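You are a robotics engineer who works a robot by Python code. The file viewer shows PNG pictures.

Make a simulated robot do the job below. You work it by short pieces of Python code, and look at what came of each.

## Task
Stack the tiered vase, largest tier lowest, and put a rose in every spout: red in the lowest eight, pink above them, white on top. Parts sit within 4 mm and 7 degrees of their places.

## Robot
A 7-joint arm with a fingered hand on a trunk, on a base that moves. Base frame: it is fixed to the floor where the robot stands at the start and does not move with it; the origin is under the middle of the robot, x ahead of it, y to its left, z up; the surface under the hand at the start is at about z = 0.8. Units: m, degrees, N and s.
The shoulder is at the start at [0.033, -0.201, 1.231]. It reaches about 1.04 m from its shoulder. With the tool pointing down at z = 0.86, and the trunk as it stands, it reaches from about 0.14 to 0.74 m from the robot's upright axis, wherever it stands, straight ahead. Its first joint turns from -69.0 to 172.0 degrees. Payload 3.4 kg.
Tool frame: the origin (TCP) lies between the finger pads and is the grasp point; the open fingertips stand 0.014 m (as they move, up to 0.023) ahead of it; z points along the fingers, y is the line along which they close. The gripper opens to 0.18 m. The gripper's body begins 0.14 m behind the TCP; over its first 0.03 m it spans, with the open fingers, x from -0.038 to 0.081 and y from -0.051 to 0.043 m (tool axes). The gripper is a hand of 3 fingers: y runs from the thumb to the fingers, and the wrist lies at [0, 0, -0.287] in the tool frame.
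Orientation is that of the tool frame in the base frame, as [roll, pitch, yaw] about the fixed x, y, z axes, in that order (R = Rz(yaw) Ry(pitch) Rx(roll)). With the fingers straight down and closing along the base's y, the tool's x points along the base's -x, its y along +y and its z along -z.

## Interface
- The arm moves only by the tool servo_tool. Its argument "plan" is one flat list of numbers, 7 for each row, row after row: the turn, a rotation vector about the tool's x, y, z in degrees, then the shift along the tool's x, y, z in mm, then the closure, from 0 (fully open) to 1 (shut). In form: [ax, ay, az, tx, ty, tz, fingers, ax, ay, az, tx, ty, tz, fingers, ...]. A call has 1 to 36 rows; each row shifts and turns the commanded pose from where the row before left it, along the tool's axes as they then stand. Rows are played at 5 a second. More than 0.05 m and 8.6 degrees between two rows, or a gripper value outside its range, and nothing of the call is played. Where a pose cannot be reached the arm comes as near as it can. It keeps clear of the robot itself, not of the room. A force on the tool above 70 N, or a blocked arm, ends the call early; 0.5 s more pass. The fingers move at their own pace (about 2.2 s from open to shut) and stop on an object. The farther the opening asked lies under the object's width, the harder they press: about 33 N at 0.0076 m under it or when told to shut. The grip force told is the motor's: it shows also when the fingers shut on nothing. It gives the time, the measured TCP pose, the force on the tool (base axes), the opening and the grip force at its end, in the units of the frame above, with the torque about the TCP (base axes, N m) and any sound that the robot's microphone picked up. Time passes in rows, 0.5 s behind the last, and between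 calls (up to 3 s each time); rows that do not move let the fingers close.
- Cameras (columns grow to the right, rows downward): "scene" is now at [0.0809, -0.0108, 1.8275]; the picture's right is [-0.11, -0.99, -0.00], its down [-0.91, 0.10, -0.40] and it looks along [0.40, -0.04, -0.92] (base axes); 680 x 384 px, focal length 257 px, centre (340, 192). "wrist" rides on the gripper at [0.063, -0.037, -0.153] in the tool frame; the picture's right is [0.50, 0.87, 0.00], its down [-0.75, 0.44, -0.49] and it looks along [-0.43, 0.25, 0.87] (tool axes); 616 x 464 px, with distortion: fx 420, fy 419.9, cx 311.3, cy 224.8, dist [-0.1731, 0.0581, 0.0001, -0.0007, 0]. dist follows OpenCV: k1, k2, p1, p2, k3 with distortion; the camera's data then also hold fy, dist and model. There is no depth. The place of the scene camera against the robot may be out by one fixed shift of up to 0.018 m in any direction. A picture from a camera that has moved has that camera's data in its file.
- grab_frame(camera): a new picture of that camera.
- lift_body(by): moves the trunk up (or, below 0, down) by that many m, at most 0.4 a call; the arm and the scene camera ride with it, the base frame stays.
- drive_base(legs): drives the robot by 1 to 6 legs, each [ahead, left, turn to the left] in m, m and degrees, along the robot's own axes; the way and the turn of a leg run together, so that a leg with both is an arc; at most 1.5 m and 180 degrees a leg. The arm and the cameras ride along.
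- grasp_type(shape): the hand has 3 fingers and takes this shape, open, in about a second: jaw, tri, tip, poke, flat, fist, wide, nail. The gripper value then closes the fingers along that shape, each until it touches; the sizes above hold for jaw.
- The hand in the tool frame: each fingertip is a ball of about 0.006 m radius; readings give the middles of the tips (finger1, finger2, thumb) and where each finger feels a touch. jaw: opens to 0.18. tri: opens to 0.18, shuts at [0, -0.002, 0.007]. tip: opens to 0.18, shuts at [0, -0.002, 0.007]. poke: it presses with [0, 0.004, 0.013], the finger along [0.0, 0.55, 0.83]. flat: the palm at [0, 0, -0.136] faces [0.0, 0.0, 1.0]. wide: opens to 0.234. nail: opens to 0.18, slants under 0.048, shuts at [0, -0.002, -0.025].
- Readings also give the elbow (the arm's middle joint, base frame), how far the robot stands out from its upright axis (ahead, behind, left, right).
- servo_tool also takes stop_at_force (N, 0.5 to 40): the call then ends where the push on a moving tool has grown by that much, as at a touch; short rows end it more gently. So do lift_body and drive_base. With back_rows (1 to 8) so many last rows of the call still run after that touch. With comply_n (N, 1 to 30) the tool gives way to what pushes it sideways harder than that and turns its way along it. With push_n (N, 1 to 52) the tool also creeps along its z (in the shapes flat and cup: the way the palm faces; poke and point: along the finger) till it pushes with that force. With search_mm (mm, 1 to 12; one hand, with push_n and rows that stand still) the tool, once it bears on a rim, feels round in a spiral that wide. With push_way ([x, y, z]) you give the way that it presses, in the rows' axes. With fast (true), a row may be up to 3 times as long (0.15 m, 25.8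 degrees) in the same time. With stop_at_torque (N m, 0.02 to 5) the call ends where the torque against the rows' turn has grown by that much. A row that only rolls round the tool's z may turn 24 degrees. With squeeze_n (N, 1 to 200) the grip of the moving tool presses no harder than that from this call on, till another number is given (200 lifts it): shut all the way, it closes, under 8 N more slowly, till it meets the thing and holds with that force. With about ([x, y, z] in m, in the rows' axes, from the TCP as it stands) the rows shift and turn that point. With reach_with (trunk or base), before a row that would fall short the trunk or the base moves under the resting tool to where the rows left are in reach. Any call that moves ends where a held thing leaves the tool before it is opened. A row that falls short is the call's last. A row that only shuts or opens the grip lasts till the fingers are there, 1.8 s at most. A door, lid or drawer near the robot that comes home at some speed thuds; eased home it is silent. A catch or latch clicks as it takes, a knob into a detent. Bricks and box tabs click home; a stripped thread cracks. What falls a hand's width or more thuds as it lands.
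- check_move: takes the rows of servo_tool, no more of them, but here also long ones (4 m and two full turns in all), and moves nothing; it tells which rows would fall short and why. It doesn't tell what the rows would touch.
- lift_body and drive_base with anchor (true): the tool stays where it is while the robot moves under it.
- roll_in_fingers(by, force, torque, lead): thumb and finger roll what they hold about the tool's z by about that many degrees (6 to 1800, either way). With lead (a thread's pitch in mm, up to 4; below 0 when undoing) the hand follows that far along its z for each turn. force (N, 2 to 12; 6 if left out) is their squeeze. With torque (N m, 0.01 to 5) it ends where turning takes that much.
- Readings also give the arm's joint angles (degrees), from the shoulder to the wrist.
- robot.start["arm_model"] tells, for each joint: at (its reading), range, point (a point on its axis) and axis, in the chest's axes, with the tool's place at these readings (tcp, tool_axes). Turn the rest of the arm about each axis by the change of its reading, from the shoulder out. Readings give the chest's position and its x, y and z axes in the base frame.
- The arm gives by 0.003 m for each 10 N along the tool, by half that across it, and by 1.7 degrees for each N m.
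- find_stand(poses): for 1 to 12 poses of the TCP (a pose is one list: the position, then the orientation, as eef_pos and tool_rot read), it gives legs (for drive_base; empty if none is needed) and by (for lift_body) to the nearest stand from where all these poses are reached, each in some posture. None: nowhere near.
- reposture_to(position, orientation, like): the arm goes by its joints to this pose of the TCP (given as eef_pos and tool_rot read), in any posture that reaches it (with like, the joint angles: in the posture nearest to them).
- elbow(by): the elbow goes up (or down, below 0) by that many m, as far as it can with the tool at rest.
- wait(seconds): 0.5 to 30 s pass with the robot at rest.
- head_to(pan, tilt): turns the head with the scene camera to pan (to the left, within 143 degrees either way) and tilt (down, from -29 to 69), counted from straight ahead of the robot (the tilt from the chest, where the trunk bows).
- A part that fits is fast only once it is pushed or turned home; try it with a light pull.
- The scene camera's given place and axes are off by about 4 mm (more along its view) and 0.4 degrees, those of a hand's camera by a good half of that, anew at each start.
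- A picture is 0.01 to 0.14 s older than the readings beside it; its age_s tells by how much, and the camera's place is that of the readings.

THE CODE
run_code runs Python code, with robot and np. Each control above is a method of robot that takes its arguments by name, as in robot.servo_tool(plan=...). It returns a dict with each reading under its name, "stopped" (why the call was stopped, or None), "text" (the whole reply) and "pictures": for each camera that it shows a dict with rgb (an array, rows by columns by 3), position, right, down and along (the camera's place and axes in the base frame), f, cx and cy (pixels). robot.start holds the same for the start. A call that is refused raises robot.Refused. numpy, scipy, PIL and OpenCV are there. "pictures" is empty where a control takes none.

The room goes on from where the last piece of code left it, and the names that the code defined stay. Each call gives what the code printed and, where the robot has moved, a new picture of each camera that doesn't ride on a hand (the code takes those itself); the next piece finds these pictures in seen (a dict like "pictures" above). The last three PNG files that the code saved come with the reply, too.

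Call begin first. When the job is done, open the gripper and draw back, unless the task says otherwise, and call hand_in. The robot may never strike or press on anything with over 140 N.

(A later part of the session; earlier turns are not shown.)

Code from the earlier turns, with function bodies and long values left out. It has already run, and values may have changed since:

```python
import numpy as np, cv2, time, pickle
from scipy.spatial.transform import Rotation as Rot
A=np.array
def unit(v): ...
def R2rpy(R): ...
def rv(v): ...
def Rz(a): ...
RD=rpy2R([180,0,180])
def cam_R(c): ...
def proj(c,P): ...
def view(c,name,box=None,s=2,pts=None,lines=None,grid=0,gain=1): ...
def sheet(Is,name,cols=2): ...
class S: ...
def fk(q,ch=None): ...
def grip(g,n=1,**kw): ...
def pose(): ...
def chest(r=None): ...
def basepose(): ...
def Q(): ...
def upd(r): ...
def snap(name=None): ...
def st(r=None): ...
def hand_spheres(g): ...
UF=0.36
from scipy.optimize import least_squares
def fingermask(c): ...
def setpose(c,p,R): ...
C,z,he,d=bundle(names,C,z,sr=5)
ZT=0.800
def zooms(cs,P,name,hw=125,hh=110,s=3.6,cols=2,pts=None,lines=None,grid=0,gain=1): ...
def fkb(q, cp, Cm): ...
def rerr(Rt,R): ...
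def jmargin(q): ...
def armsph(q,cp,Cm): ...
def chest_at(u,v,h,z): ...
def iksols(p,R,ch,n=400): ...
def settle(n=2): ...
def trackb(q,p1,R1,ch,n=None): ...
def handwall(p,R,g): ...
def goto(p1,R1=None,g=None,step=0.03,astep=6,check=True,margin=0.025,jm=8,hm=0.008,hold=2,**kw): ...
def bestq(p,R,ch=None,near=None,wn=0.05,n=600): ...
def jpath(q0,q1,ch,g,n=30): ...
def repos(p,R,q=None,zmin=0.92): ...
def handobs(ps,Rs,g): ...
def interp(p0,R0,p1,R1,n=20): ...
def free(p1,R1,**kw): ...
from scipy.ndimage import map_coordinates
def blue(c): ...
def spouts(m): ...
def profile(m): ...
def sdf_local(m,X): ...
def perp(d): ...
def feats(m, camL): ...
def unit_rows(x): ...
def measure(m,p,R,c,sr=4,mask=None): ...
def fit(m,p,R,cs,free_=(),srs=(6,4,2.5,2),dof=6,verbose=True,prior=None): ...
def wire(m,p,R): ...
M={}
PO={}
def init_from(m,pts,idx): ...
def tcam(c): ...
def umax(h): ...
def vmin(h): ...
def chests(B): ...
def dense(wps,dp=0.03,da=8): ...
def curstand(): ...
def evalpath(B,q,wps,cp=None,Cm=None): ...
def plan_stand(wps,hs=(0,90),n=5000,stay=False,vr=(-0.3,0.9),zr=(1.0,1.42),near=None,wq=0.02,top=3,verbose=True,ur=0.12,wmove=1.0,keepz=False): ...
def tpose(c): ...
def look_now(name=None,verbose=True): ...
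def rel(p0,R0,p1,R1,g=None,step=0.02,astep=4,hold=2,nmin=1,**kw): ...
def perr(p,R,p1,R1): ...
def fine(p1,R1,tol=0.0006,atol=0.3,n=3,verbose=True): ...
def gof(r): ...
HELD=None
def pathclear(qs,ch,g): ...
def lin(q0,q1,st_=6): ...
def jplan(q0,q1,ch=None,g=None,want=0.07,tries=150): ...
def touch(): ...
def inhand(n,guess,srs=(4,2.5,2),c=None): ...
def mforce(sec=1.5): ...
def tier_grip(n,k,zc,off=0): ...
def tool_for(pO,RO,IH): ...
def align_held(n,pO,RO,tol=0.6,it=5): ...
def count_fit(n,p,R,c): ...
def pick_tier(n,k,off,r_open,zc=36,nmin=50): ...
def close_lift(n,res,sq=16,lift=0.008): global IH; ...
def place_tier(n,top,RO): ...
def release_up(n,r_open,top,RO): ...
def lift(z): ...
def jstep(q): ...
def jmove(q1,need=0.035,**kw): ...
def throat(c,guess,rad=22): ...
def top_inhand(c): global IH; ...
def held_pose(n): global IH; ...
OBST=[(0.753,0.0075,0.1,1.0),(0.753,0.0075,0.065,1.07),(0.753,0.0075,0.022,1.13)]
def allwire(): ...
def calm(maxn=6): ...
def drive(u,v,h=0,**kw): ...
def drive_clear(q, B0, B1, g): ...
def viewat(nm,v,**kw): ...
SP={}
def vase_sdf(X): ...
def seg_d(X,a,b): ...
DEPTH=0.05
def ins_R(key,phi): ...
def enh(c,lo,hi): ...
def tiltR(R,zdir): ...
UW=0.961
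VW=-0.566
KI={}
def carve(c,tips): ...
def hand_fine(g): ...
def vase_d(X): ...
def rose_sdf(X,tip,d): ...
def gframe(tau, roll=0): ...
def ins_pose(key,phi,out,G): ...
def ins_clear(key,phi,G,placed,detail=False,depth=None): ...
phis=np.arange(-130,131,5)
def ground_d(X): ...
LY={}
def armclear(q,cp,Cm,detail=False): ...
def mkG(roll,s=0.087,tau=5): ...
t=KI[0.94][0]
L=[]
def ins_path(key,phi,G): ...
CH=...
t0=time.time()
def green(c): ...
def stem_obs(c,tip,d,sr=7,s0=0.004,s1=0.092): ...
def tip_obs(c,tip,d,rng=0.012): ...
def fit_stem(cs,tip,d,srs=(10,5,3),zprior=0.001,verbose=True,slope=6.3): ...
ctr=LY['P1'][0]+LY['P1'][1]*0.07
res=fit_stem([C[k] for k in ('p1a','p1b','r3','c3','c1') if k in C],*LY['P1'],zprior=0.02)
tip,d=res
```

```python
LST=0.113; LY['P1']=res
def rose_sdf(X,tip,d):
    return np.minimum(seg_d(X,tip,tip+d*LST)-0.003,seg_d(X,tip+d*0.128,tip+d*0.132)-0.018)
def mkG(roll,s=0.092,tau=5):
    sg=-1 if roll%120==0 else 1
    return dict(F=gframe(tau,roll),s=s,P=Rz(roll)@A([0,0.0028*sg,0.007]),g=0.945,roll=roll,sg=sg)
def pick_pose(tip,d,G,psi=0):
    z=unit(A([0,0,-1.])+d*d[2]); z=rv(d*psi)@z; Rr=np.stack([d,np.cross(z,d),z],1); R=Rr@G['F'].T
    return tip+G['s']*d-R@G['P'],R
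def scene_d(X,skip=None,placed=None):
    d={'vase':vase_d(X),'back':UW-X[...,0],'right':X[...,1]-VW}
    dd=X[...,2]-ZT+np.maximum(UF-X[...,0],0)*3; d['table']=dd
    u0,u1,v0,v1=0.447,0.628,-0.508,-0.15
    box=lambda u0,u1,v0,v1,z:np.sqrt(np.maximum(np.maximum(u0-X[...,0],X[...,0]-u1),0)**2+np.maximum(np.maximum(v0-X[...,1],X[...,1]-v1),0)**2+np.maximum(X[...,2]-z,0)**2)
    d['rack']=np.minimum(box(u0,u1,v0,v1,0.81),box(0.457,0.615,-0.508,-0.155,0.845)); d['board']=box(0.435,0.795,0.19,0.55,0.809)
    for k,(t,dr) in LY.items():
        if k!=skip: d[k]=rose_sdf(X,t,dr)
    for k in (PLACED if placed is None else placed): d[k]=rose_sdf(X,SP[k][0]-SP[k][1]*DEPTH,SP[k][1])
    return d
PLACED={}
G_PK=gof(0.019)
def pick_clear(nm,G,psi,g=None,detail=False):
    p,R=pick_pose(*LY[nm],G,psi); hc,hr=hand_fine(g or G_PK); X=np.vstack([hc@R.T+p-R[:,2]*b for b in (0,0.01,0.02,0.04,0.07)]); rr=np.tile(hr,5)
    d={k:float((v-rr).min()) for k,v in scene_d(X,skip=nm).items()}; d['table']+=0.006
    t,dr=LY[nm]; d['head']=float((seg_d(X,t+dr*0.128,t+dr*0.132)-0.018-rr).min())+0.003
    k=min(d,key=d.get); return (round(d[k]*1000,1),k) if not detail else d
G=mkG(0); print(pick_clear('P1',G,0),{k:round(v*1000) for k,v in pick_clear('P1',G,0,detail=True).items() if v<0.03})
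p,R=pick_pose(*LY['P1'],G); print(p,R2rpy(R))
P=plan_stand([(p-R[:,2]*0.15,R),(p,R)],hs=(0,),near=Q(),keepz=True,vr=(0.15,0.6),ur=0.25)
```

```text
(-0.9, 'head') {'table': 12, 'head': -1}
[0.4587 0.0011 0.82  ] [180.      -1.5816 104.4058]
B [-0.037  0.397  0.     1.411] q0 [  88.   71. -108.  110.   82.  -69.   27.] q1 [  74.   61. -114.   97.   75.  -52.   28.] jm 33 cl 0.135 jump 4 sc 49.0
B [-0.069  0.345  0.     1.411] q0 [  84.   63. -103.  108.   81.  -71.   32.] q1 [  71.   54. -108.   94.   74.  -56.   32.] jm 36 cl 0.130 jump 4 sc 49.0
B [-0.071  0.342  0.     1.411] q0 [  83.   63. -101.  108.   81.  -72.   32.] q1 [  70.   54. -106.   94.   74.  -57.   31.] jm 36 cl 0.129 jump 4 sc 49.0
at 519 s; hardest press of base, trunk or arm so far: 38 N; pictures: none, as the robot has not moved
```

```python
G=mkG(0,0.087); G_PK=gof(0.018)
assert goto([0.53,-0.06,1.0],Rz(-20)@RD)
drive(-0.04,0.33); st()
p,R=pick_pose(*LY['P1'],G)
assert goto(p-R[:,2]*0.12,R,g=G_PK); st()
c1=look_now()
assert goto(p-R[:,2]*0.035,R)
c=fine(p-R[:,2]*0.035,R,tol=0.0012,atol=0.6,n=2)
res=fit_stem([c1,c],*LY['P1'],srs=(5,3)); 
r=rel(*tpose(c),p,R,step=0.004,stop_at_force=2.0); st(); print(touch())
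c=look_now(); print(perr(*tpose(c),p,R))
tip,d=LY['P1']; view(c,'w.png',s=2,pts=tip+A([0,0.05,0.087,0.13])[:,None]*d)
```

```text
t 530.1 p [0.4005 0.0722 0.9995] rpy [-179.8    0.2  160.4] F [1.1 0.8 0.4] w 0.1797 gf 0.0 J [84.3, 63.2, -106.5, 128.8, 73.7, -75.5, -1.5] elb [ 0.183 -0.203  1.389] base [-0.044  0.328  0.4  ] 
t 532.9 p [ 0.4605 -0.0069  0.9383] rpy [-179.9   -1.5  104.5] F [-0.   0.6 -0.2] w 0.0242 gf 0.0 J [78.5, 63.7, -104.0, 111.3, 76.6, -68.7, 36.8] elb [ 0.179 -0.206  1.361] base [-0.044  0.328  0.4  ] 
loc n 309 d [-0.1  0.   0.3] [-0.01  0.02  0.01] res px 0.05
 fine [-0.1  1.8  1. ] [-0.11  0.08  0.05] nloc 219
 fine [-0.3 -1.3  0.7] [ 0.43 -0.05 -0.49] nloc 214
 fine [0.5 0.  0. ] [-0.01  0.09  0.01] nloc 211
stem n [23, 44] tips [False, False] tip [477.3 -82.  802.5] az 104.3 slope 6.3 res 0.08 dia 4.9
t 537.8 p [ 0.4597 -0.0034  0.8196] rpy [-179.9   -1.5  104.4] F [ 0.3 -1.1 -0.3] w 0.0232 gf 0.0 J [68.3, 56.5, -107.7, 99.5, 70.6, -56.9, 36.6] elb [ 0.203 -0.177  1.306] base [-0.044  0.328  0.4  ] 
{}
loc n 161 d [-0.3  0.1 -0.2] [-0.   -0.06  0.02] res px 0.06
(array([ 0.5, -1.1,  0.4]), array([0.01, 0.08, 0.01]))
at 538 s; hardest press of base, trunk or arm so far: 38 N; pictures: scene, w.png
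```

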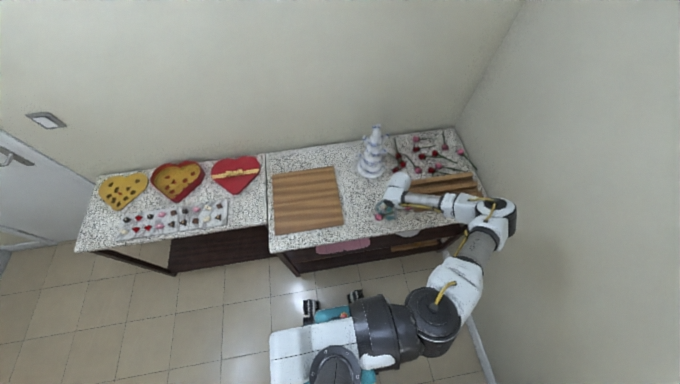

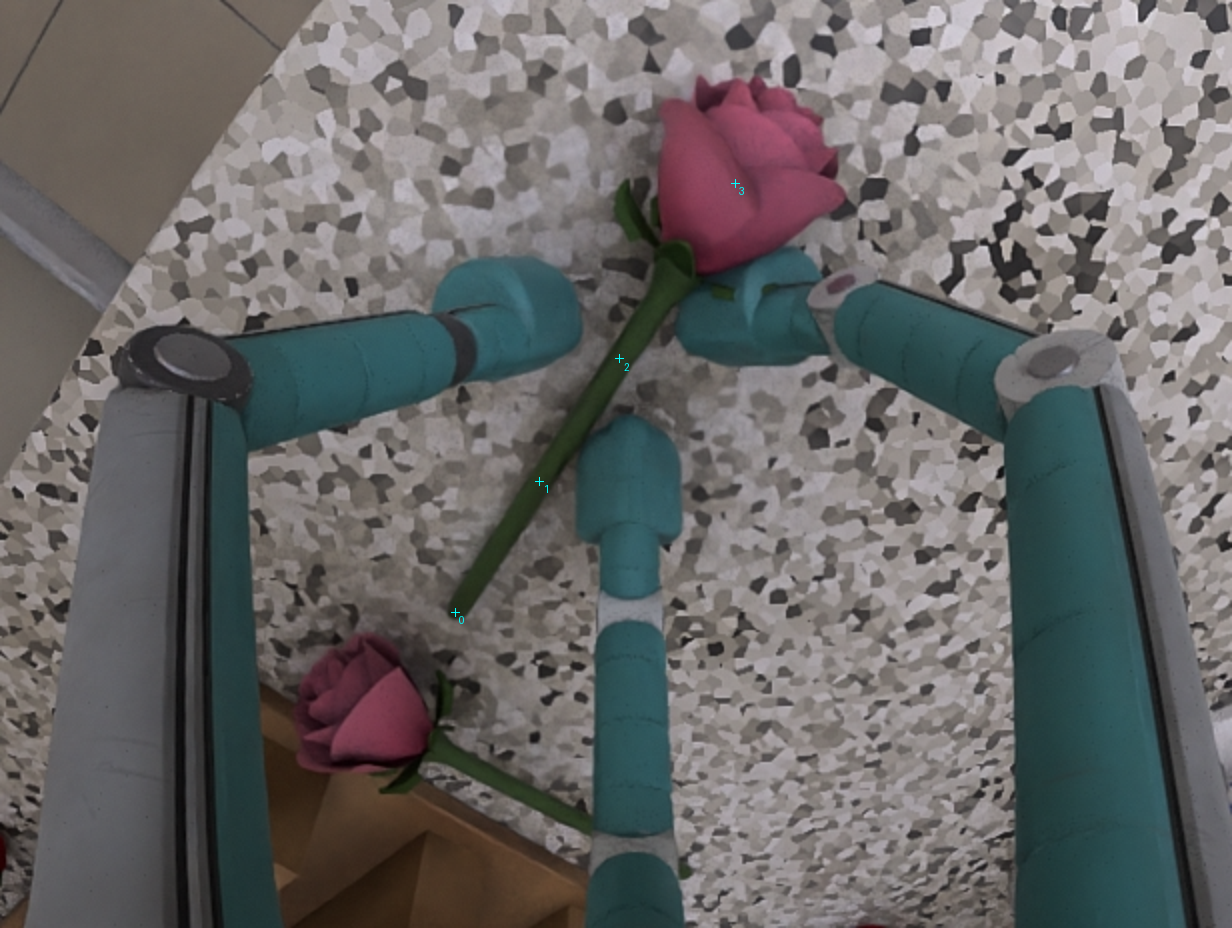

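```python
r=grip(1.0,3,squeeze_n=5); st(); print(r['fingertips'],touch())
c1=look_now()
r=grip(1.0,3,squeeze_n=10); st(); print(r['fingertips'],touch())
p0,R0=pose(); rel(p0,R0,p0+[0,0,0.03],R0,step=0.004); st(); print(S.r['fingertips'],touch(),mforce())
c2=look_now()
Ln=G['P']+(A([0,0.05,0.087,0.13])-0.087)[:,None]*G['F'][:,0]
sheet([view(tcam(c),None,box=(170,20,450,340),s=3,pts=Ln) for c in (c1,c2)],'w.png')
```

```text
t 539.3 p [ 0.4597 -0.0034  0.8197] rpy [-179.9   -1.5  104.4] F [ 0.4  0.6 -0.6] w 0.0042 gf 5.0 J [68.3, 56.5, -107.7, 99.5, 70.6, -56.9, 36.6] elb [ 0.203 -0.177  1.306] base [-0.044  0.328  0.4  ] 
[[0.0045, 0.0038, 0.008], [-0.005, 0.0042, 0.0066], [-0.0002, -0.0103, 0.0068]] {'touch': [[0.0033, 0.0002, 0.0069], [-0.0032, 0.0005, 0.0064], [0.0004, -0.0071, 0.006]]}
loc n 166 d [-0.3  0.1 -0.2] [-0.02 -0.05  0.01] res px 0.06
t 540.0 p [ 0.4597 -0.0034  0.8196] rpy [-179.9   -1.5  104.4] F [-0.3 -0.5 -1.4] w 0.0057 gf 9.8 J [68.3, 56.5, -107.7, 99.5, 70.6, -56.9, 36.6] elb [ 0.203 -0.177  1.306] base [-0.044  0.328  0.4  ] 
[[0.0045, 0.0038, 0.008], [-0.0041, 0.0042, 0.0062], [-0.0002, -0.0086, 0.0059]] {'touch': [None, None, [0.0001, -0.0062, 0.0042]]}
t 542.1 p [ 0.4608 -0.005   0.8476] rpy [-179.9   -1.5  104.4] F [-0.1  0.5 -0.5] w 0.0057 gf 10.8 J [70.4, 58.5, -106.4, 102.8, 71.6, -59.9, 36.6] elb [ 0.195 -0.184  1.321] base [-0.044  0.328  0.4  ] 
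[[0.0045, 0.0038, 0.008], [-0.0041, 0.0042, 0.0062], [-0.0002, -0.0086, 0.0059]] {'touch': [None, None, [0.0, -0.0056, 0.0055]]} [ 0.0745 -0.0495 -0.09  ]
loc n 193 d [ 0.3 -1.1 -0.3] [-0.01  0.04  0.02] res px 0.06
at 544 s; hardest press of base, trunk or arm so far: 38 N; pictures: scene, w.png
```

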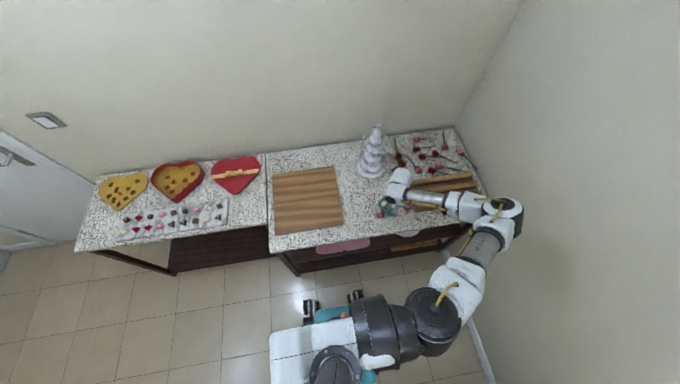

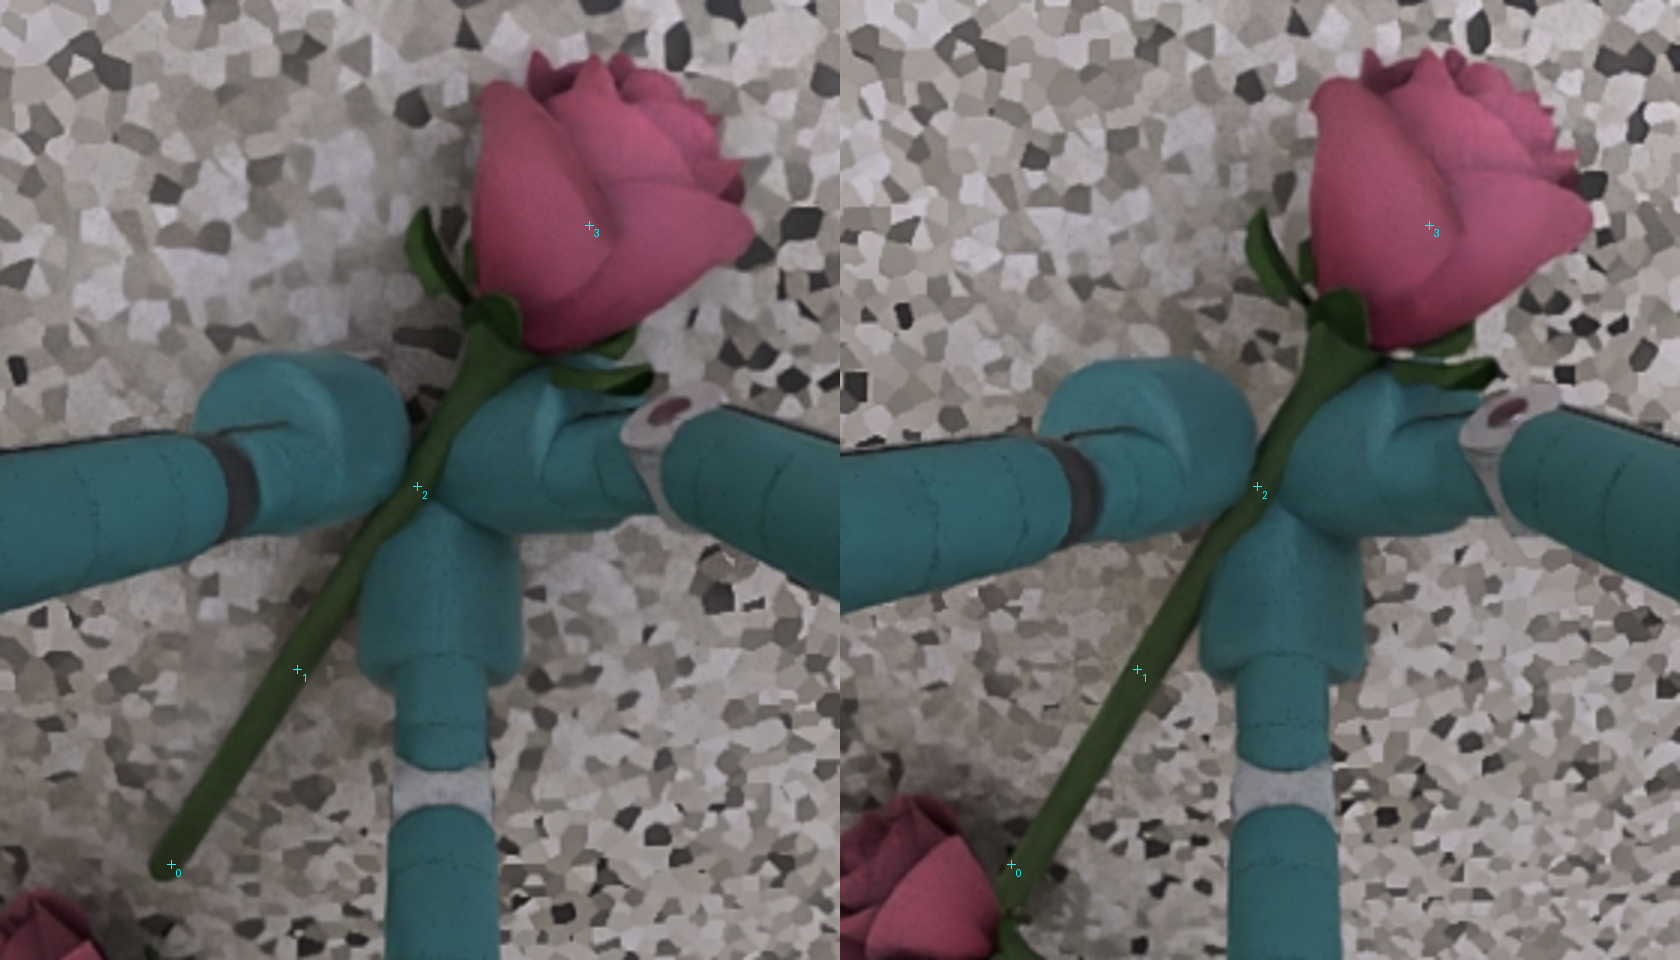

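```python
def tip_obs(c,tip,d,rng=0.012):
    g=green(c); ss=np.arange(-rng-0.003,rng+0.006,0.0002); P=tip+ss[:,None]*d; uv=proj(c,P)
    if uv.min()<2 or uv[:,0].max()>613 or uv[:,1].max()>461: return None
    v=map_coordinates(g,[uv[:,1],uv[:,0]],order=1); k=10
    e=A([v[i:i+k].mean()-v[i-k:i].mean() if k<=i<len(v)-k else -1 for i in range(len(v))]); j=e.argmax()
    if e[j]<0.06 or v[max(j-2*k,0):max(j-k//2,1)].mean()>0.06: return None
    px=c['rgb'][int(round(uv[max(j-k,0),1])),int(round(uv[max(j-k,0),0]))].astype(int)
    if px[1]-px[0]>18 and px[2]-px[0]>18: return None
    view_=unit(P[j]-c['position']); s=ss[j]+0.0023*abs(view_@d)/np.sqrt(1-(view_@d)**2)*0.8
    return proj(c,tip+s*d)[0]
def head_obs(c,guess):
    im=c['rgb'].astype(np.float32); m=((im[...,0]-im[...,1])/(im[...,0]+20)>0.27)&(im[...,2]>im[...,1]*0.85)
    n,lab,stt,cen=cv2.connectedComponentsWithStats(cv2.morphologyEx(m.astype(np.uint8),cv2.MORPH_CLOSE,np.ones((5,5))))
    ks=[i for i in range(1,n) if stt[i,4]>1500]
    if not ks: return None
    k=min(ks,key=lambda i:np.hypot(*(cen[i]-guess))); return cen[k],stt[k,4]
def fit_inhand(c,G,guess=None,s=None,P=None,verbose=True):
    t=tcam(c); s=s or G['s']; P=G['P'] if P is None else P; F=G['F']
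    d=F[:,0].copy() if guess is None else guess[1]; tip=P-s*d if guess is None else guess[0]
    for it,sr in enumerate((22,8,4,3)):
        o=stem_obs(t,tip,d,sr,s1=0.066); tp=tip_obs(t,tip,d,0.02 if it==1 else 0.008) if it else None
        if len(o)<8: print('stem not seen in hand',len(o)); return None
        def un(x):
            D=unit(d+(F[:,1]*x[3]+F[:,2]*x[4])*0.01); g_=P+F@x[:3]*1e-3; return g_-s*D,D
        def f(x):
            T,D=un(x); r=[((proj(t,T+o[:,:1]*D)-o[:,1:3])*o[:,3:5]).sum(1)/0.5]
            if tp is not None: r.append((proj(t,T)[0]-tp)/0.4)
            return np.r_[np.concatenate(r),x[0]/0.7,x[1]/0.8,x[2]/0.8,x[4]/15]
        sol=least_squares(f,np.zeros(5),loss='soft_l1',f_scale=3); tip,d=un(sol.x)
    dl=F.T@d
    if verbose: print('inhand n',len(o),'tip',tp is not None,(tip*1000).round(1),'yaw %.1f dtau %.1f'%(np.degrees(np.arcsin(dl[1])),-np.degrees(np.arcsin(dl[2]))),'dx',sol.x[:3].round(1),'tip px',None if tp is None else tp.round(1))
    S.tipseen=tp is not None
    return tip,d
for c in (c1,c2): fit_inhand(c,G); print(head_obs(c,(360,90)))
pt,Rt=tpose(c1); print('lying rose in tool frame',Rt.T@(LY['P1'][0]-pt)*1000,Rt.T@LY['P1'][1])
rose=LY.pop('P1')
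p0,R0=pose(); assert goto([0.52,0.10,0.95],R0,step=0.015)
for i in range(3):
    c=snap(); fit_inhand(c,G); print(head_obs(c,(360,90)),S.r['fingertips'],touch()); upd(robot.wait(seconds=3))
view(tcam(c),'w.png',box=(170,20,450,340),s=3,pts=Ln)
```

```text
inhand n 31 tip True [-86.8  -4.5  12.1] yaw 0.5 dtau -1.7 dx [ 0.  -0.9  0.2] tip px [223.1 310.1]
(array([369.2248,  85.5185]), np.int32(6820))
inhand n 31 tip True [-87.   -2.6   4.9] yaw -0.3 dtau -6.4 dx [-0.  -0.1  0. ] tip px [224.  321.2]
(array([368.4356,  83.8541]), np.int32(6752))
lying rose in tool frame [-85.5829  -3.0114  14.9983] [ 0.9962 -0.0003 -0.0868]
inhand n 31 tip True [-87.   -1.9   5.1] yaw -0.6 dtau -6.2 dx [-0.  -0.1  0. ] tip px [225.3 321.3]
(array([368.2433,  83.381 ]), np.int32(6709)) [[0.0054, 0.0032, 0.0069], [-0.0041, 0.0042, 0.0062], [-0.0002, -0.0086, 0.0059]] {'touch': [None, None, [0.0005, -0.0065, 0.0049]]}
inhand n 31 tip True [-87.   -1.9   5.2] yaw -0.7 dtau -6.2 dx [-0.  -0.1  0. ] tip px [225.3 321.3]
(array([368.2136,  83.3907]), np.int32(6704)) [[0.0054, 0.0032, 0.0069], [-0.0041, 0.0042, 0.0062], [-0.0002, -0.0086, 0.0059]] {'touch': [None, None, [0.0003, -0.0062, 0.0044]]}
inhand n 31 tip True [-87.   -1.8   5.3] yaw -0.7 dtau -6.2 dx [-0.  -0.1  0. ] tip px [225.4 321.2]
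(array([368.2426,  83.3854]), np.int32(6699)) [[0.0054, 0.0032, 0.0069], [-0.0041, 0.0042, 0.0062], [-0.0002, -0.0086, 0.0059]] {'touch': [None, None, [-0.0004, -0.0064, 0.0049]]}
at 555 s; hardest press of base, trunk or arm so far: 38 N; pictures: scene, w.png
```

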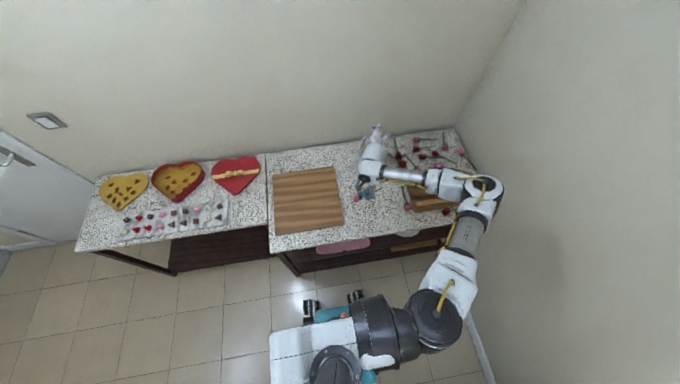

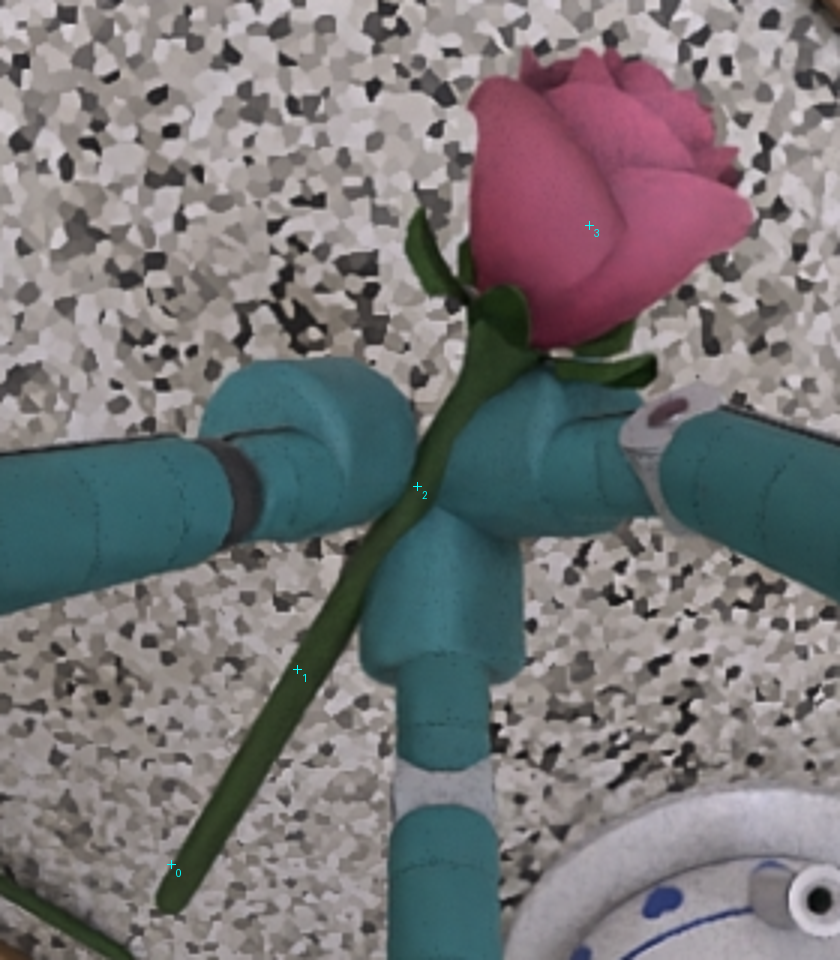

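```python
def held_spheres(tip,d):
    ss=A([0.002,0.012,0.024,0.036,0.048,0.06,0.072,0.10,0.128,0.133]); return tip+ss[:,None]*d,np.r_[[0.003]*8,0.018,0.018]
def scene_min(X,skip=None,ground=True):
    d=scene_d(X,skip=skip); ks=list(d); V=A([d[k] for k in ks]); return V,ks
def pathclear(qs,ch,g):
    ps,Rs,_,_=fkb(qs,*ch); hc,hr=hand_spheres(g); hc=hc[::2].copy(); hr=hr[::2]+0.004
    hc=np.vstack([hc,[[0.066,-0.039,-0.16],[0,0,-0.17],[0,0,-0.21]]]); hr=np.r_[hr,0.026,0.052,0.05]
    if HELD is not None: hc=np.vstack([hc,HELD[0][[0,3,6,9]]]); hr=np.r_[hr,HELD[1][[0,3,6,9]]+0.004]
    Cs=np.einsum('nij,kj->nki',Rs,hc)+ps[:,None]
    d=[(UW-Cs[...,0]-hr).min(1),(Cs[...,1]-hr-VW).min(1),(np.hypot(np.maximum(UF-Cs[...,0],0),np.maximum(Cs[...,2]-ZT-0.04,0))-hr).min(1)]
    for (u,v,rr,zt) in OBST: d.append((np.hypot(np.maximum(np.hypot(Cs[...,0]-u,Cs[...,1]-v)-rr,0),np.maximum(Cs[...,2]-zt,0))-hr).min(1))
    for k in PLACED: d.append((rose_sdf(Cs,SP[k][0]-SP[k][1]*DEPTH,SP[k][1])-hr).min(1))
    L=(Cs-ch[0])@ch[1]; d.append((np.hypot(np.hypot(L[...,0],L[...,1]),np.maximum(L[...,2]-0.7,0))-0.13-hr).min(1))
    As,ar=armsph(qs,*ch); k=[0,4,5,6]
    d.append((np.linalg.norm(Cs[:,::2,None]-As[:,None,k],axis=-1)-hr[None,::2,None]-ar[k]).min((1,2))+0.02)
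    for k in PLACED: d.append((rose_sdf(As,SP[k][0]-SP[k][1]*DEPTH,SP[k][1])-ar).min(1))
    return np.minimum(np.min(d,0),armclear(qs,*ch))
def sweep(wps,g,held=None,skip=None,dp=0.01,extra=None,drop=()):
    D=dense(wps,dp,4); hc,hr=hand_fine(g)
    if held is not None: hc=np.vstack([hc,held[0]]); hr=np.r_[hr,held[1]]
    X=A([hc@R.T+p for p,R in D]); d=scene_d(X,skip=skip)
    if extra is not None: d['own']=rose_sdf(X,*extra)
    d={k:float((v-hr).min()) for k,v in d.items() if k not in drop}; k=min(d,key=d.get); return d[k],k
def actF(G,ih):
    d=ih[1]; z=unit(A([0,0,1.])-d*d[2]); return np.stack([d,np.cross(z,d),z],1)
def ipose(key,phi,out,ih,up=0):
    mo,d=SP[key]; Rr=ins_R(key,phi)
    if up: Rr=rv(unit(np.cross(d,[0,0,1.]))*up)@Rr
    R=Rr@actF(None,ih).T; return mo+d*out-R@ih[0],R
DIRS=unit_rows(A([[i,j,k] for i in (-2,-1,0,1,2) for j in (-2,-1,0,1,2) for k in (0,1,2) if max(abs(i),abs(j),k)==2],float))
def best_dir(p,R,g,held=None,extra=None,dist=0.13):
    best=None
    for e in DIRS:
        if e@R[:,2]>0.3: continue
        c1,k1=sweep([(p+e*0.01,R),(p+e*dist,R)],g,held,extra=extra,dp=0.012); c2,_=sweep([(p+e*dist,R),(p+e*dist,R)],g,held,extra=extra)
        sc=min(c1,0.022)*3+min(c2,0.07)
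        if best is None or sc>best[0]: best=(sc,e,c1,k1,c2)
    return best[1:]
G_REL=gof(0.0175)
def plan_ins(key,ih,phis_,ups=(0,),verbose=True):
    held=held_spheres(*ih); mo,d=SP[key]; own=(mo-d*DEPTH,d); res=[]
    for up in ups:
        for phi in phis_:
            w=[ipose(key,phi,0.02,ih,up),ipose(key,phi,0.0,ih,up),ipose(key,phi,-0.012,ih,up*0.6),ipose(key,phi,-0.028,ih),ipose(key,phi,-DEPTH,ih)]
            c1,k1=sweep(w,0.96); c0,k0=sweep(w[:2],0.96,(held[0][4:],held[1][4:])); p,R=w[-1]
            c2,k2=sweep([(p,R),(p-R[:,2]*0.025,R)],G_REL)
            c,k=min((c0,k0),(c1,k1),(c2,k2)); res.append((c,k,phi,up,w,c1+c2))
    if verbose: print([(r[2],r[3],round(r[0]*1000),r[1]) for r in res])
    # prefer the middle of the good window
    sc=[min(r[0],0.012)+0.3*np.mean([min(x[0],0.012) for x in res if x[3]==r[3] and abs(x[2]-r[2])<=5])-r[3]*1e-4 for r in res]
    c,k,phi,up,w,_=res[int(np.argmax(sc))]
    p0,R0=w[0]; e0=best_dir(p0,R0,0.96,held); p1,R1=w[-1]; pb=p1-R1[:,2]*0.025; e1=best_dir(pb,R1,G_REL,None,own)
    if verbose: print('phi',phi,'up',up,'clear',round(c*1000,1),k,'in',e0,'out',e1)
    return dict(key=key,phi=phi,up=up,c=c,ein=e0[0],eout=e1[0],wps=[(p0+e0[0]*0.13,R0)]+w+[(pb,R1),(pb+e1[0]*0.13,R1)])
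def chest_for(B):
    cp,Cm=chest(); b=basepose(); return A([B[0],B[1],0])+Rz(B[2]-b[2])@(cp-[b[0],b[1],0]),Rz(B[2]-b[2])@Cm
ih=fit_inhand(snap(),G,s=0.086); HELD=held_spheres(*ih)
t0=time.time(); IP=plan_ins((3,135),ih,range(70,111,5)); print(time.time()-t0)
P=plan_stand(IP['wps'],hs=(0,),keepz=True,near=Q(),ur=0.25,wq=0.01,vr=(0.0,0.8),top=5)
```

```text
inhand n 31 tip True [-85.9  -2.1   4. ] yaw -0.5 dtau -7.0 dx [-0.  -0.1  0. ] tip px [225.3 321.4]
[(70, 0, -4, 'vase'), (75, 0, 2, 'vase'), (80, 0, 8, 'vase'), (85, 0, 8, 'vase'), (90, 0, 8, 'vase'), (95, 0, 8, 'vase'), (100, 0, 8, 'vase'), (105, 0, 8, 'vase'), (110, 0, 8, 'vase')]
phi 105 up 0 clear 8.3 vase in (array([-0.5774, -0.5774,  0.5774]), 0.02343796242773533, 'vase', 0.07464773905090719) out (array([-0.7071, -0.7071,  0.    ]), 0.02257341313166077, 'own', 0.09403753691264281)
0.7213153839111328
B [-0.044  0.328  0.4    1.412] q0 [  59.   77. -102.  107.   73.   51.   45.] q1 [  49.   63. -108.   78.   67.   70.   56.] jm 37 cl 0.058 jump 7 sc 53.5
B [-0.044  0.328  0.4    1.412] q0 [  59.   77. -102.  107.   73.   51.   45.] q1 [  49.   63. -108.   78.   67.   70.   56.] jm 37 cl 0.058 jump 7 sc 53.5
B [-0.044  0.328  0.4    1.412] q0 [  59.   77. -102.  107.   73.   51.   45.] q1 [  49.   63. -108.   78.   67.   70.   56.] jm 37 cl 0.058 jump 7 sc 53.5
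B [-0.044  0.328  0.4    1.412] q0 [  60.   76. -103.  107.   73.   51.   45.] q1 [  50.   63. -108.   78.   67.   70.   56.] jm 37 cl 0.058 jump 7 sc 53.5
B [-0.044  0.328  0.4    1.412] q0 [  60.   76. -103.  107.   73.   51.   45.] q1 [  50.   63. -108.   78.   67.   70.   56.] jm 37 cl 0.058 jump 7 sc 53.5
at 555 s; hardest press of base, trunk or arm so far: 38 N; pictures: none, as the robot has not moved
```

```python
def gostand(B):
    b=basepose()
    if np.hypot(B[0]-b[0],B[1]-b[1])<0.012 and abs(B[2]-b[2])<1.5: return True
    c=drive_clear(Q(),b,B,S.g)
    if c<0.03: print('NOT DRIVEN',round(c,3)); return False
    r=drive(B[0],B[1],B[2] if abs(B[2]-b[2])>1.5 else b[2]); return not (r and r['stopped'])
def transit(P,wps,verbose=True):
    B=P['B']; b=basepose(); q=P['q']; ch1=chest_for(B); pf,Rf,_,_=fk(q,ch1); opts=[]; q0=Q()
    for off in ([0,0,0],[-0.12,0,0.08],[0,0,0.14],[-0.16,0,0]):
        qm=q if not any(off) else trackb(q,pf+A(off),Rf,ch1)[0][-1]
        if jmargin(qm)<15: continue
        if any(off) and sweep([(wps[0][0]+A(off),wps[0][1]),wps[0]],S.g,HELD,dp=0.02)[0]<0.03: continue
        for Bm in ([*b[:2],b[2]],[*B[:2],b[2]],[B[0]-0.15,B[1],b[2]],[b[0]-0.12,b[1],b[2]],[-0.08,0.3,b[2]],[-0.08,max(B[1],0.2),b[2]],[-0.08,0.5,b[2]]):
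            if Bm[1]<0.14 or Bm[0]<-0.22: continue
            chm=chest_for(Bm); ends=pathclear(A([q0,qm]),chm,S.g)
            if ends[1]<0.07 or ends[0]<0.04: continue
            c0=drive_clear(q0,b,Bm,S.g) if np.hypot(*(A(Bm[:2])-b[:2]))>0.012 else 1; c2=drive_clear(qm,Bm,[*B[:2],b[2]],S.g) if np.hypot(*(A(Bm[:2])-B[:2]))>0.012 else 1
            if min(c0,c2)<0.04: continue
            c1=pathclear(lin(q0,qm),chm,S.g); 
            opts.append((min(c1.min(),0.09)+0.5*min(ends.min(),0.10)-0.008*(c0<1)-0.008*(c2<1)-0.003*any(off),Bm,qm,off,c1.min()))
    if not opts: print('no transit'); return False
    sc,Bm,qm,off,c1=max(opts,key=lambda o:o[0])
    if verbose: print('transit via',np.round(Bm,2),off,qm.round(0),'direct clearance',round(c1,3))
    if not gostand(Bm): return False
    if not jmove(qm,need=0.04,want=0.09): return False
    calm(); return True
def check_here(wps,B=None,verbose=True):
    # follow the waypoints from the present posture, standing at B
    ch=chest() if B is None else chest_for(B); q=Q()[None]; p,R,_,_=fkb(q,*ch)
    q0,q1,jm,cl,jump=evalpath(None,q,[(p[0],R[0])]+wps,ch[0][None],ch[1][None])
    if verbose: print('from here: jm %.0f cl %.3f jump %.0f'%(jm[0],cl[0],jump[0]),q1[0].round(0))
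    return jm[0],cl[0]
IP=plan_ins((3,135),ih,range(80,96,5))
P=plan_stand(IP['wps'],hs=(0,),keepz=True,near=Q(),ur=0.25,wq=0.01,vr=(0.0,0.8),top=1)
ok=transit(P,IP['wps']); st(); print(ok,touch())
if ok:
    check_here(IP['wps'],P['B'])
    c=look_now(); ih2=fit_inhand(c,G,ih,s=0.086); view(c,'w.png',s=1.5)
```

```text
[(80, 0, 8, 'vase'), (85, 0, 8, 'vase'), (90, 0, 8, 'vase'), (95, 0, 8, 'vase')]
phi 90 up 0 clear 8.3 vase in (array([-0.5774, -0.5774,  0.5774]), 0.02343796242773533, 'vase', 0.07464773905090719) out (array([-0.7071, -0.7071,  0.    ]), 0.022108469567723752, 'own', 0.09533306626226765)
B [-0.044  0.328  0.4    1.412] q0 [  70.   78. -110.  100.   49.   45.   70.] q1 [  58.   65. -115.   71.   52.   67.   71.] jm 32 cl 0.093 jump 8 sc 53.8
transit via [-0.19  0.33  0.4 ] [-0.12, 0, 0.08] [  72.  100. -108.  123.   42.   39.   73.] direct clearance 0.085
t 564.4 p [0.3105 0.0147 1.2587] rpy [ 84.6 -48.8 141. ] F [-0.9 -0.2  0.1] w 0.0056 gf 9.8 J [66.0, 100.1, -103.2, 123.5, 42.7, 39.7, 72.4] elb [-0.201 -0.257  1.418] base [-0.193  0.327  0.7  ] 
True {'touch': [None, None, [0.0005, -0.0047, 0.0056]]}
from here: jm 20 cl 0.090 jump 8 [  54.   64. -111.   70.   50.   64.   73.]
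loc: few matches 3
inhand n 31 tip True [-85.9  -0.1   4.2] yaw -1.7 dtau -6.8 dx [ 0.   0.1 -0. ] tip px [229.  322.5]
at 564 s; hardest press of base, trunk or arm so far: 38 N; pictures: scene, w.png
```

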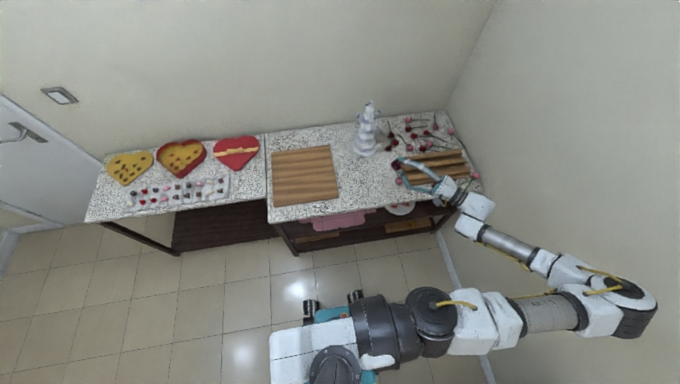

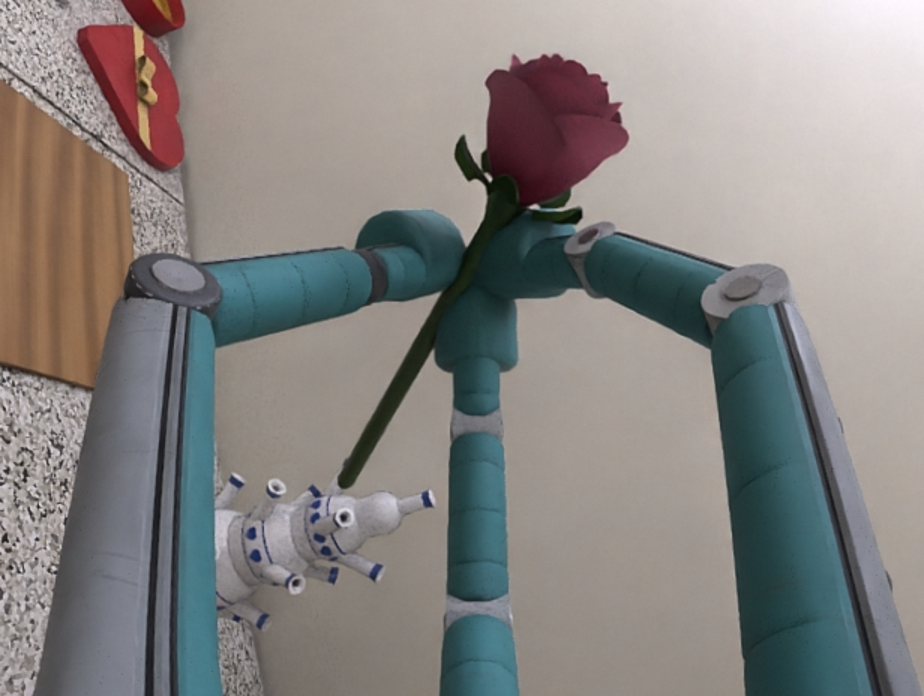

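```python
def locv(c,verbose=True):
    # refine the camera pose on the vase's bands and rings (and the granite, where seen)
    c0=c; R0=cam_R(c0); gran=c0.get('nloc',0)>=40; cur=c0
    sp_,sr_=(0.45,0.8) if gran else (1.0,2.0)
    blue(c0)
    for sr in (5,3,2):
        Ps=[];O=[]; ns=[]
        for n in (1,2,3,4,5):
            p,R=PO[n]; o=measure(M[n],p,R,cur,sr)
            if len(o):
                Pw=feats(M[n],R.T@(cur['position']-p))[0][o[:,0].astype(int)]@R.T+p
                V=unit_rows(cur['position']-Pw); ray_=Pw[:,None]+V[:,None]*np.arange(0.008,0.2,0.003)[None,:,None]
                ok=vase_d(ray_).min(1)>-0.0015; Ps.append(Pw[ok]); O.append(o[ok]); ns.append(int(ok.sum()))
            else: ns.append(0)
        if sum(ns)<25: cur=dict(c0); cur['nv']=sum(ns); return cur
        Pw=np.vstack(Ps); o=np.vstack(O)
        def mk(x): return setpose(c0,c0['position']+x[:3]*1e-3,Rot.from_rotvec(x[3:]*1e-3).as_matrix()@R0)
        def f(x): return np.r_[((proj(mk(x),Pw)-o[:,1:3])*o[:,3:]).sum(1)/0.8,x[:3]/sp_,x[3:]/sr_]
        sol=least_squares(f,np.zeros(6),loss='cauchy',f_scale=max(1.5,sr/1.5)); cur=mk(sol.x)
    cur['nv']=sum(ns)
    if verbose: print(' locv',ns,'gran',c0.get('nloc'),'d',sol.x[:3].round(1),np.degrees(sol.x[3:]*1e-3).round(2),'res',np.median(np.abs(sol.fun[:-6])*0.8).round(2))
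    return cur
def look_v(verbose=True):
    c=locv(look_now(verbose=False),verbose); S.c=c; return c
def gosafe(p,R,held=True,extra=None,need=0.008,drop=(),**kw):
    p0,R0=pose(); c,k=sweep([(p0,R0),(A(p,float),R)],S.g,HELD if held else None,extra=extra,drop=drop)
    if c<need: print('NOT MOVED: sweep',round(c,4),k); return None
    return goto(p,R,hm=-0.02,margin=0.018,**kw)
def tip_err(key,c,ih):
    pt,Rt=tpose(c); mo,d=SP[key]; tp=pt+Rt@ih[0]; e=tp-mo; dd=Rt@ih[1]
    return (e@d),(e-(e@d)*d),np.degrees(np.arccos(np.clip(dd@d,-1,1)))
def show_ins(key,c,ih,name='w.png',s=4):
    pt,Rt=tpose(c); mo,d=SP[key]; q=proj(c,mo+d*0.015)[0]; a,b=perp(d); th=np.linspace(0,6.3,30)
    L=[mo+(np.cos(th)[:,None]*a+np.sin(th)[:,None]*b)*0.0087,A([mo,mo+d*0.03])]
    return view(c,name,box=(q[0]-100,q[1]-110,q[0]+110,q[1]+80),s=s,lines=L,pts=[pt+Rt@ih[0]],gain=1.3)
key=IP['key']
assert gostand(P['B']); st()
assert gosafe(*IP['wps'][0],need=0.02); calm(); st()
c=look_v(); ih=fit_inhand(c,G,ih,s=0.086); HELD=held_spheres(*ih)
assert c['nv']>40
assert gosafe(*ipose(key,IP['phi'],0.02,ih),step=0.015); calm(); st()
c=look_v(); ih=fit_inhand(c,G,ih,s=0.086); print(tip_err(key,c,ih))
sheet([view(c,None,s=1.6),show_ins(key,c,ih,None)],'w.png')
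```

```text
t 568.6 p [0.4608 0.0148 1.2588] rpy [ 84.6 -48.8 140.9] F [-0.2 -0.8 -0.6] w 0.0056 gf 10.3 J [66.0, 100.0, -103.2, 123.4, 42.8, 39.6, 72.3] elb [-0.053 -0.261  1.417] base [-0.042  0.323  0.5  ] 
t 571.0 p [0.5783 0.0205 1.1549] rpy [ 87.8 -50.7 137.8] F [ 0.1  0.8 -0.4] w 0.0056 gf 9.8 J [62.3, 78.1, -102.8, 100.6, 48.6, 42.0, 70.6] elb [ 0.078 -0.244  1.353] base [-0.042  0.323  0.5  ] 
 locv [27, 2, 64, 81, 4] gran 35 d [0.4 0.3 0.3] [-0.07  0.02  0.01] res 0.2
inhand n 26 tip True [-83.   -4.5 -15.6] yaw 1.2 dtau -20.2 dx [ 0.   0.2 -0. ] tip px [216.5 344.3]
t 574.9 p [0.6575 0.0964 1.0781] rpy [ 73.4 -46.5 157.5] F [-0.6  0.4 -0.3] w 0.0052 gf 9.5 J [57.2, 49.7, -106.2, 64.5, 48.1, 65.5, 73.3] elb [ 0.207 -0.142  1.252] base [-0.042  0.323  0.5  ] 
 locv [0, 2, 40, 4, 26] gran 64 d [0.6 0.2 0.6] [ 0.    0.04 -0.04] res 0.49
inhand n 31 tip True [-85.9   0.8   8.8] yaw -2.0 dtau -3.7 dx [ 0.   0.6 -0.1] tip px [231.9 317.2]
(np.float64(0.02251632747657489), array([0.0206, 0.015 , 0.0033]), np.float64(16.702249651644127))
at 575 s; hardest press of base, trunk or arm so far: 38 N; pictures: scene, w.png
```

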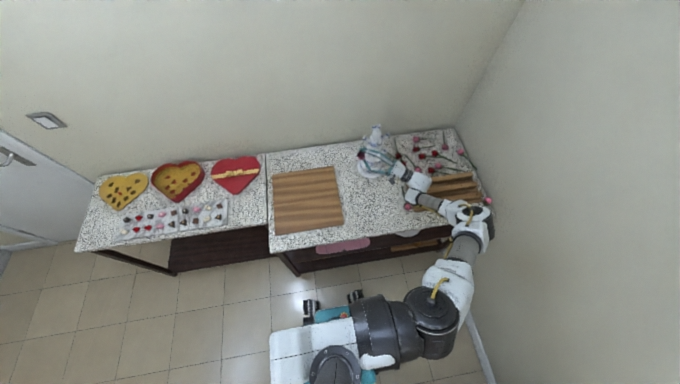

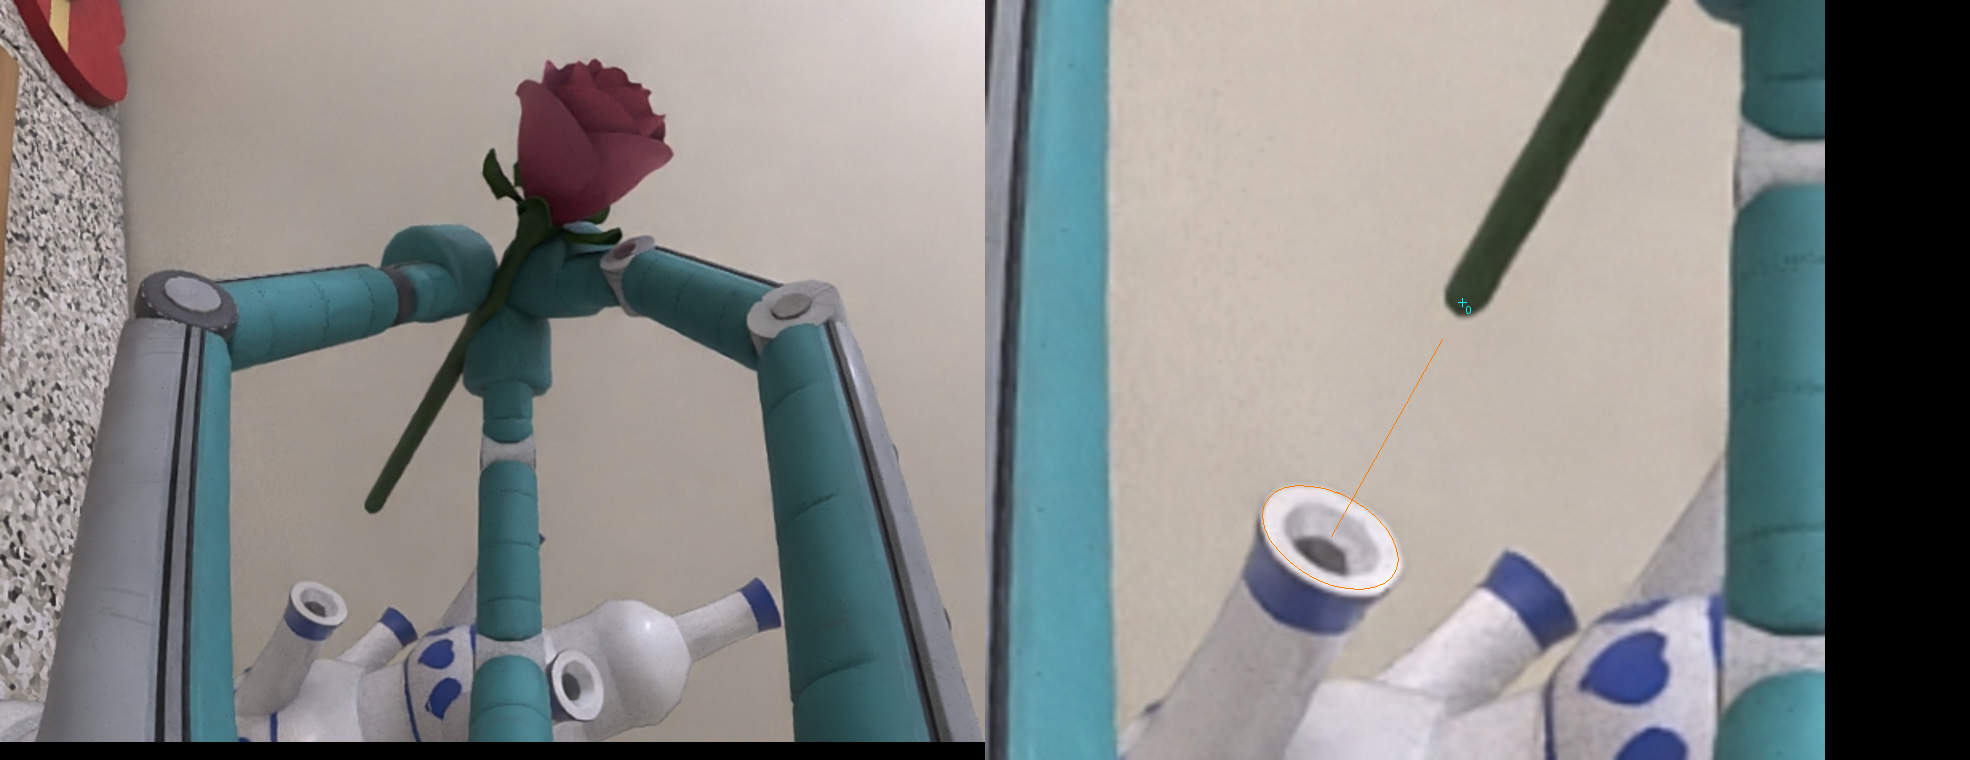

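```python
def tip_obs(c,tip,d,rng=0.012):
    g=green(c); ss=np.arange(rng+0.012,-rng-0.003,-0.0002); P=tip+ss[:,None]*d; uv=proj(c,P)
    ok=(uv.min(1)>=2)&(uv[:,0]<613)&(uv[:,1]<461)
    v=np.where(ok,map_coordinates(g,[uv[:,1],uv[:,0]],order=1),np.nan); ref=np.nanmedian(v[:50]) if ok[:50].all() else 0
    if not ref>0.07: return None
    js=[j for j in range(50,len(v)-8) if (v[j:j+7]<0.5*ref).all()]
    if not js: return None
    j=js[0]; k=min(j+8,len(v)-1)
    px=c['rgb'][int(round(uv[k,1])),int(round(uv[k,0]))].astype(int)
    if px[1]-px[0]>18 and px[2]-px[0]>18: return None
    view_=unit(P[j]-c['position']); s=ss[j]+0.0001+0.0023*abs(view_@d)/np.sqrt(1-(view_@d)**2)*0.8
    return proj(c,tip+s*d)[0]
PIC=[]
def head_obs(c,guess):
    im=c['rgb'].astype(np.float32); m=((im[...,0]-im[...,1])/(im[...,0]+20)>0.27)&(im[...,2]>im[...,1]*0.85)
    n,lab,stt,cen=cv2.connectedComponentsWithStats(cv2.morphologyEx(m.astype(np.uint8),cv2.MORPH_CLOSE,np.ones((5,5))))
    ks=[i for i in range(1,n) if stt[i,4]>1500]
    if not ks: return None
    k=min(ks,key=lambda i:np.hypot(*(cen[i]-guess))); return cen[k].round(1),int(stt[k,4])
ih=fit_inhand(c,G,ih,s=0.086); print(head_obs(c,(368,84)),S.r['fingertips'],touch())
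HELD=held_spheres(*ih)
assert gosafe(*ipose(key,IP['phi'],0.015,ih),step=0.01,astep=2); calm(); st()
c=look_v(); ih=fit_inhand(c,G,ih,s=0.086); print(tip_err(key,c,ih),head_obs(c,(368,84)),S.r['fingertips'],touch())
sheet([view(c,None,s=1.6),show_ins(key,c,ih,None)],'w.png')
```

```text
inhand n 31 tip True [-85.9   0.8   8.9] yaw -2.0 dtau -3.6 dx [ 0.   0.6 -0.1] tip px [232. 317.]
(array([366.4,  86.3]), 7018) [[0.0048, 0.0033, 0.0052], [-0.0031, 0.0029, 0.0055], [-0.0002, -0.0082, 0.0061]] {'touch': [None, None, [-0.0003, -0.005, 0.0039]]}
t 578.0 p [0.6574 0.0909 1.0752] rpy [ 91.5 -51.7 133.2] F [-0.3 -0.6 -1. ] w 0.0052 gf 10.4 J [59.5, 61.3, -101.5, 89.2, 59.0, 37.4, 62.2] elb [ 0.163 -0.196  1.293] base [-0.042  0.323  0.5  ] 
 locv [11, 28, 56, 23, 18] gran 59 d [0.3 0.2 0. ] [ 0.02 -0.01 -0.05] res 0.25
inhand n 31 tip True [-85.9   0.9   8.1] yaw -2.0 dtau -4.1 dx [ 0.   0.7 -0.1] tip px [232.1 318.1]
(np.float64(0.012393252771210854), array([-0.0013, -0.003 ,  0.001 ]), np.float64(0.48703132660247217)) (array([366.4,  86. ]), 6991) [[0.0048, 0.0033, 0.0052], [-0.0031, 0.0029, 0.0055], [-0.0002, -0.0082, 0.0061]] {'touch': [None, None, [-0.0001, -0.0051, 0.0036]]}
at 578 s; hardest press of base, trunk or arm so far: 38 N; pictures: scene, w.png
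```

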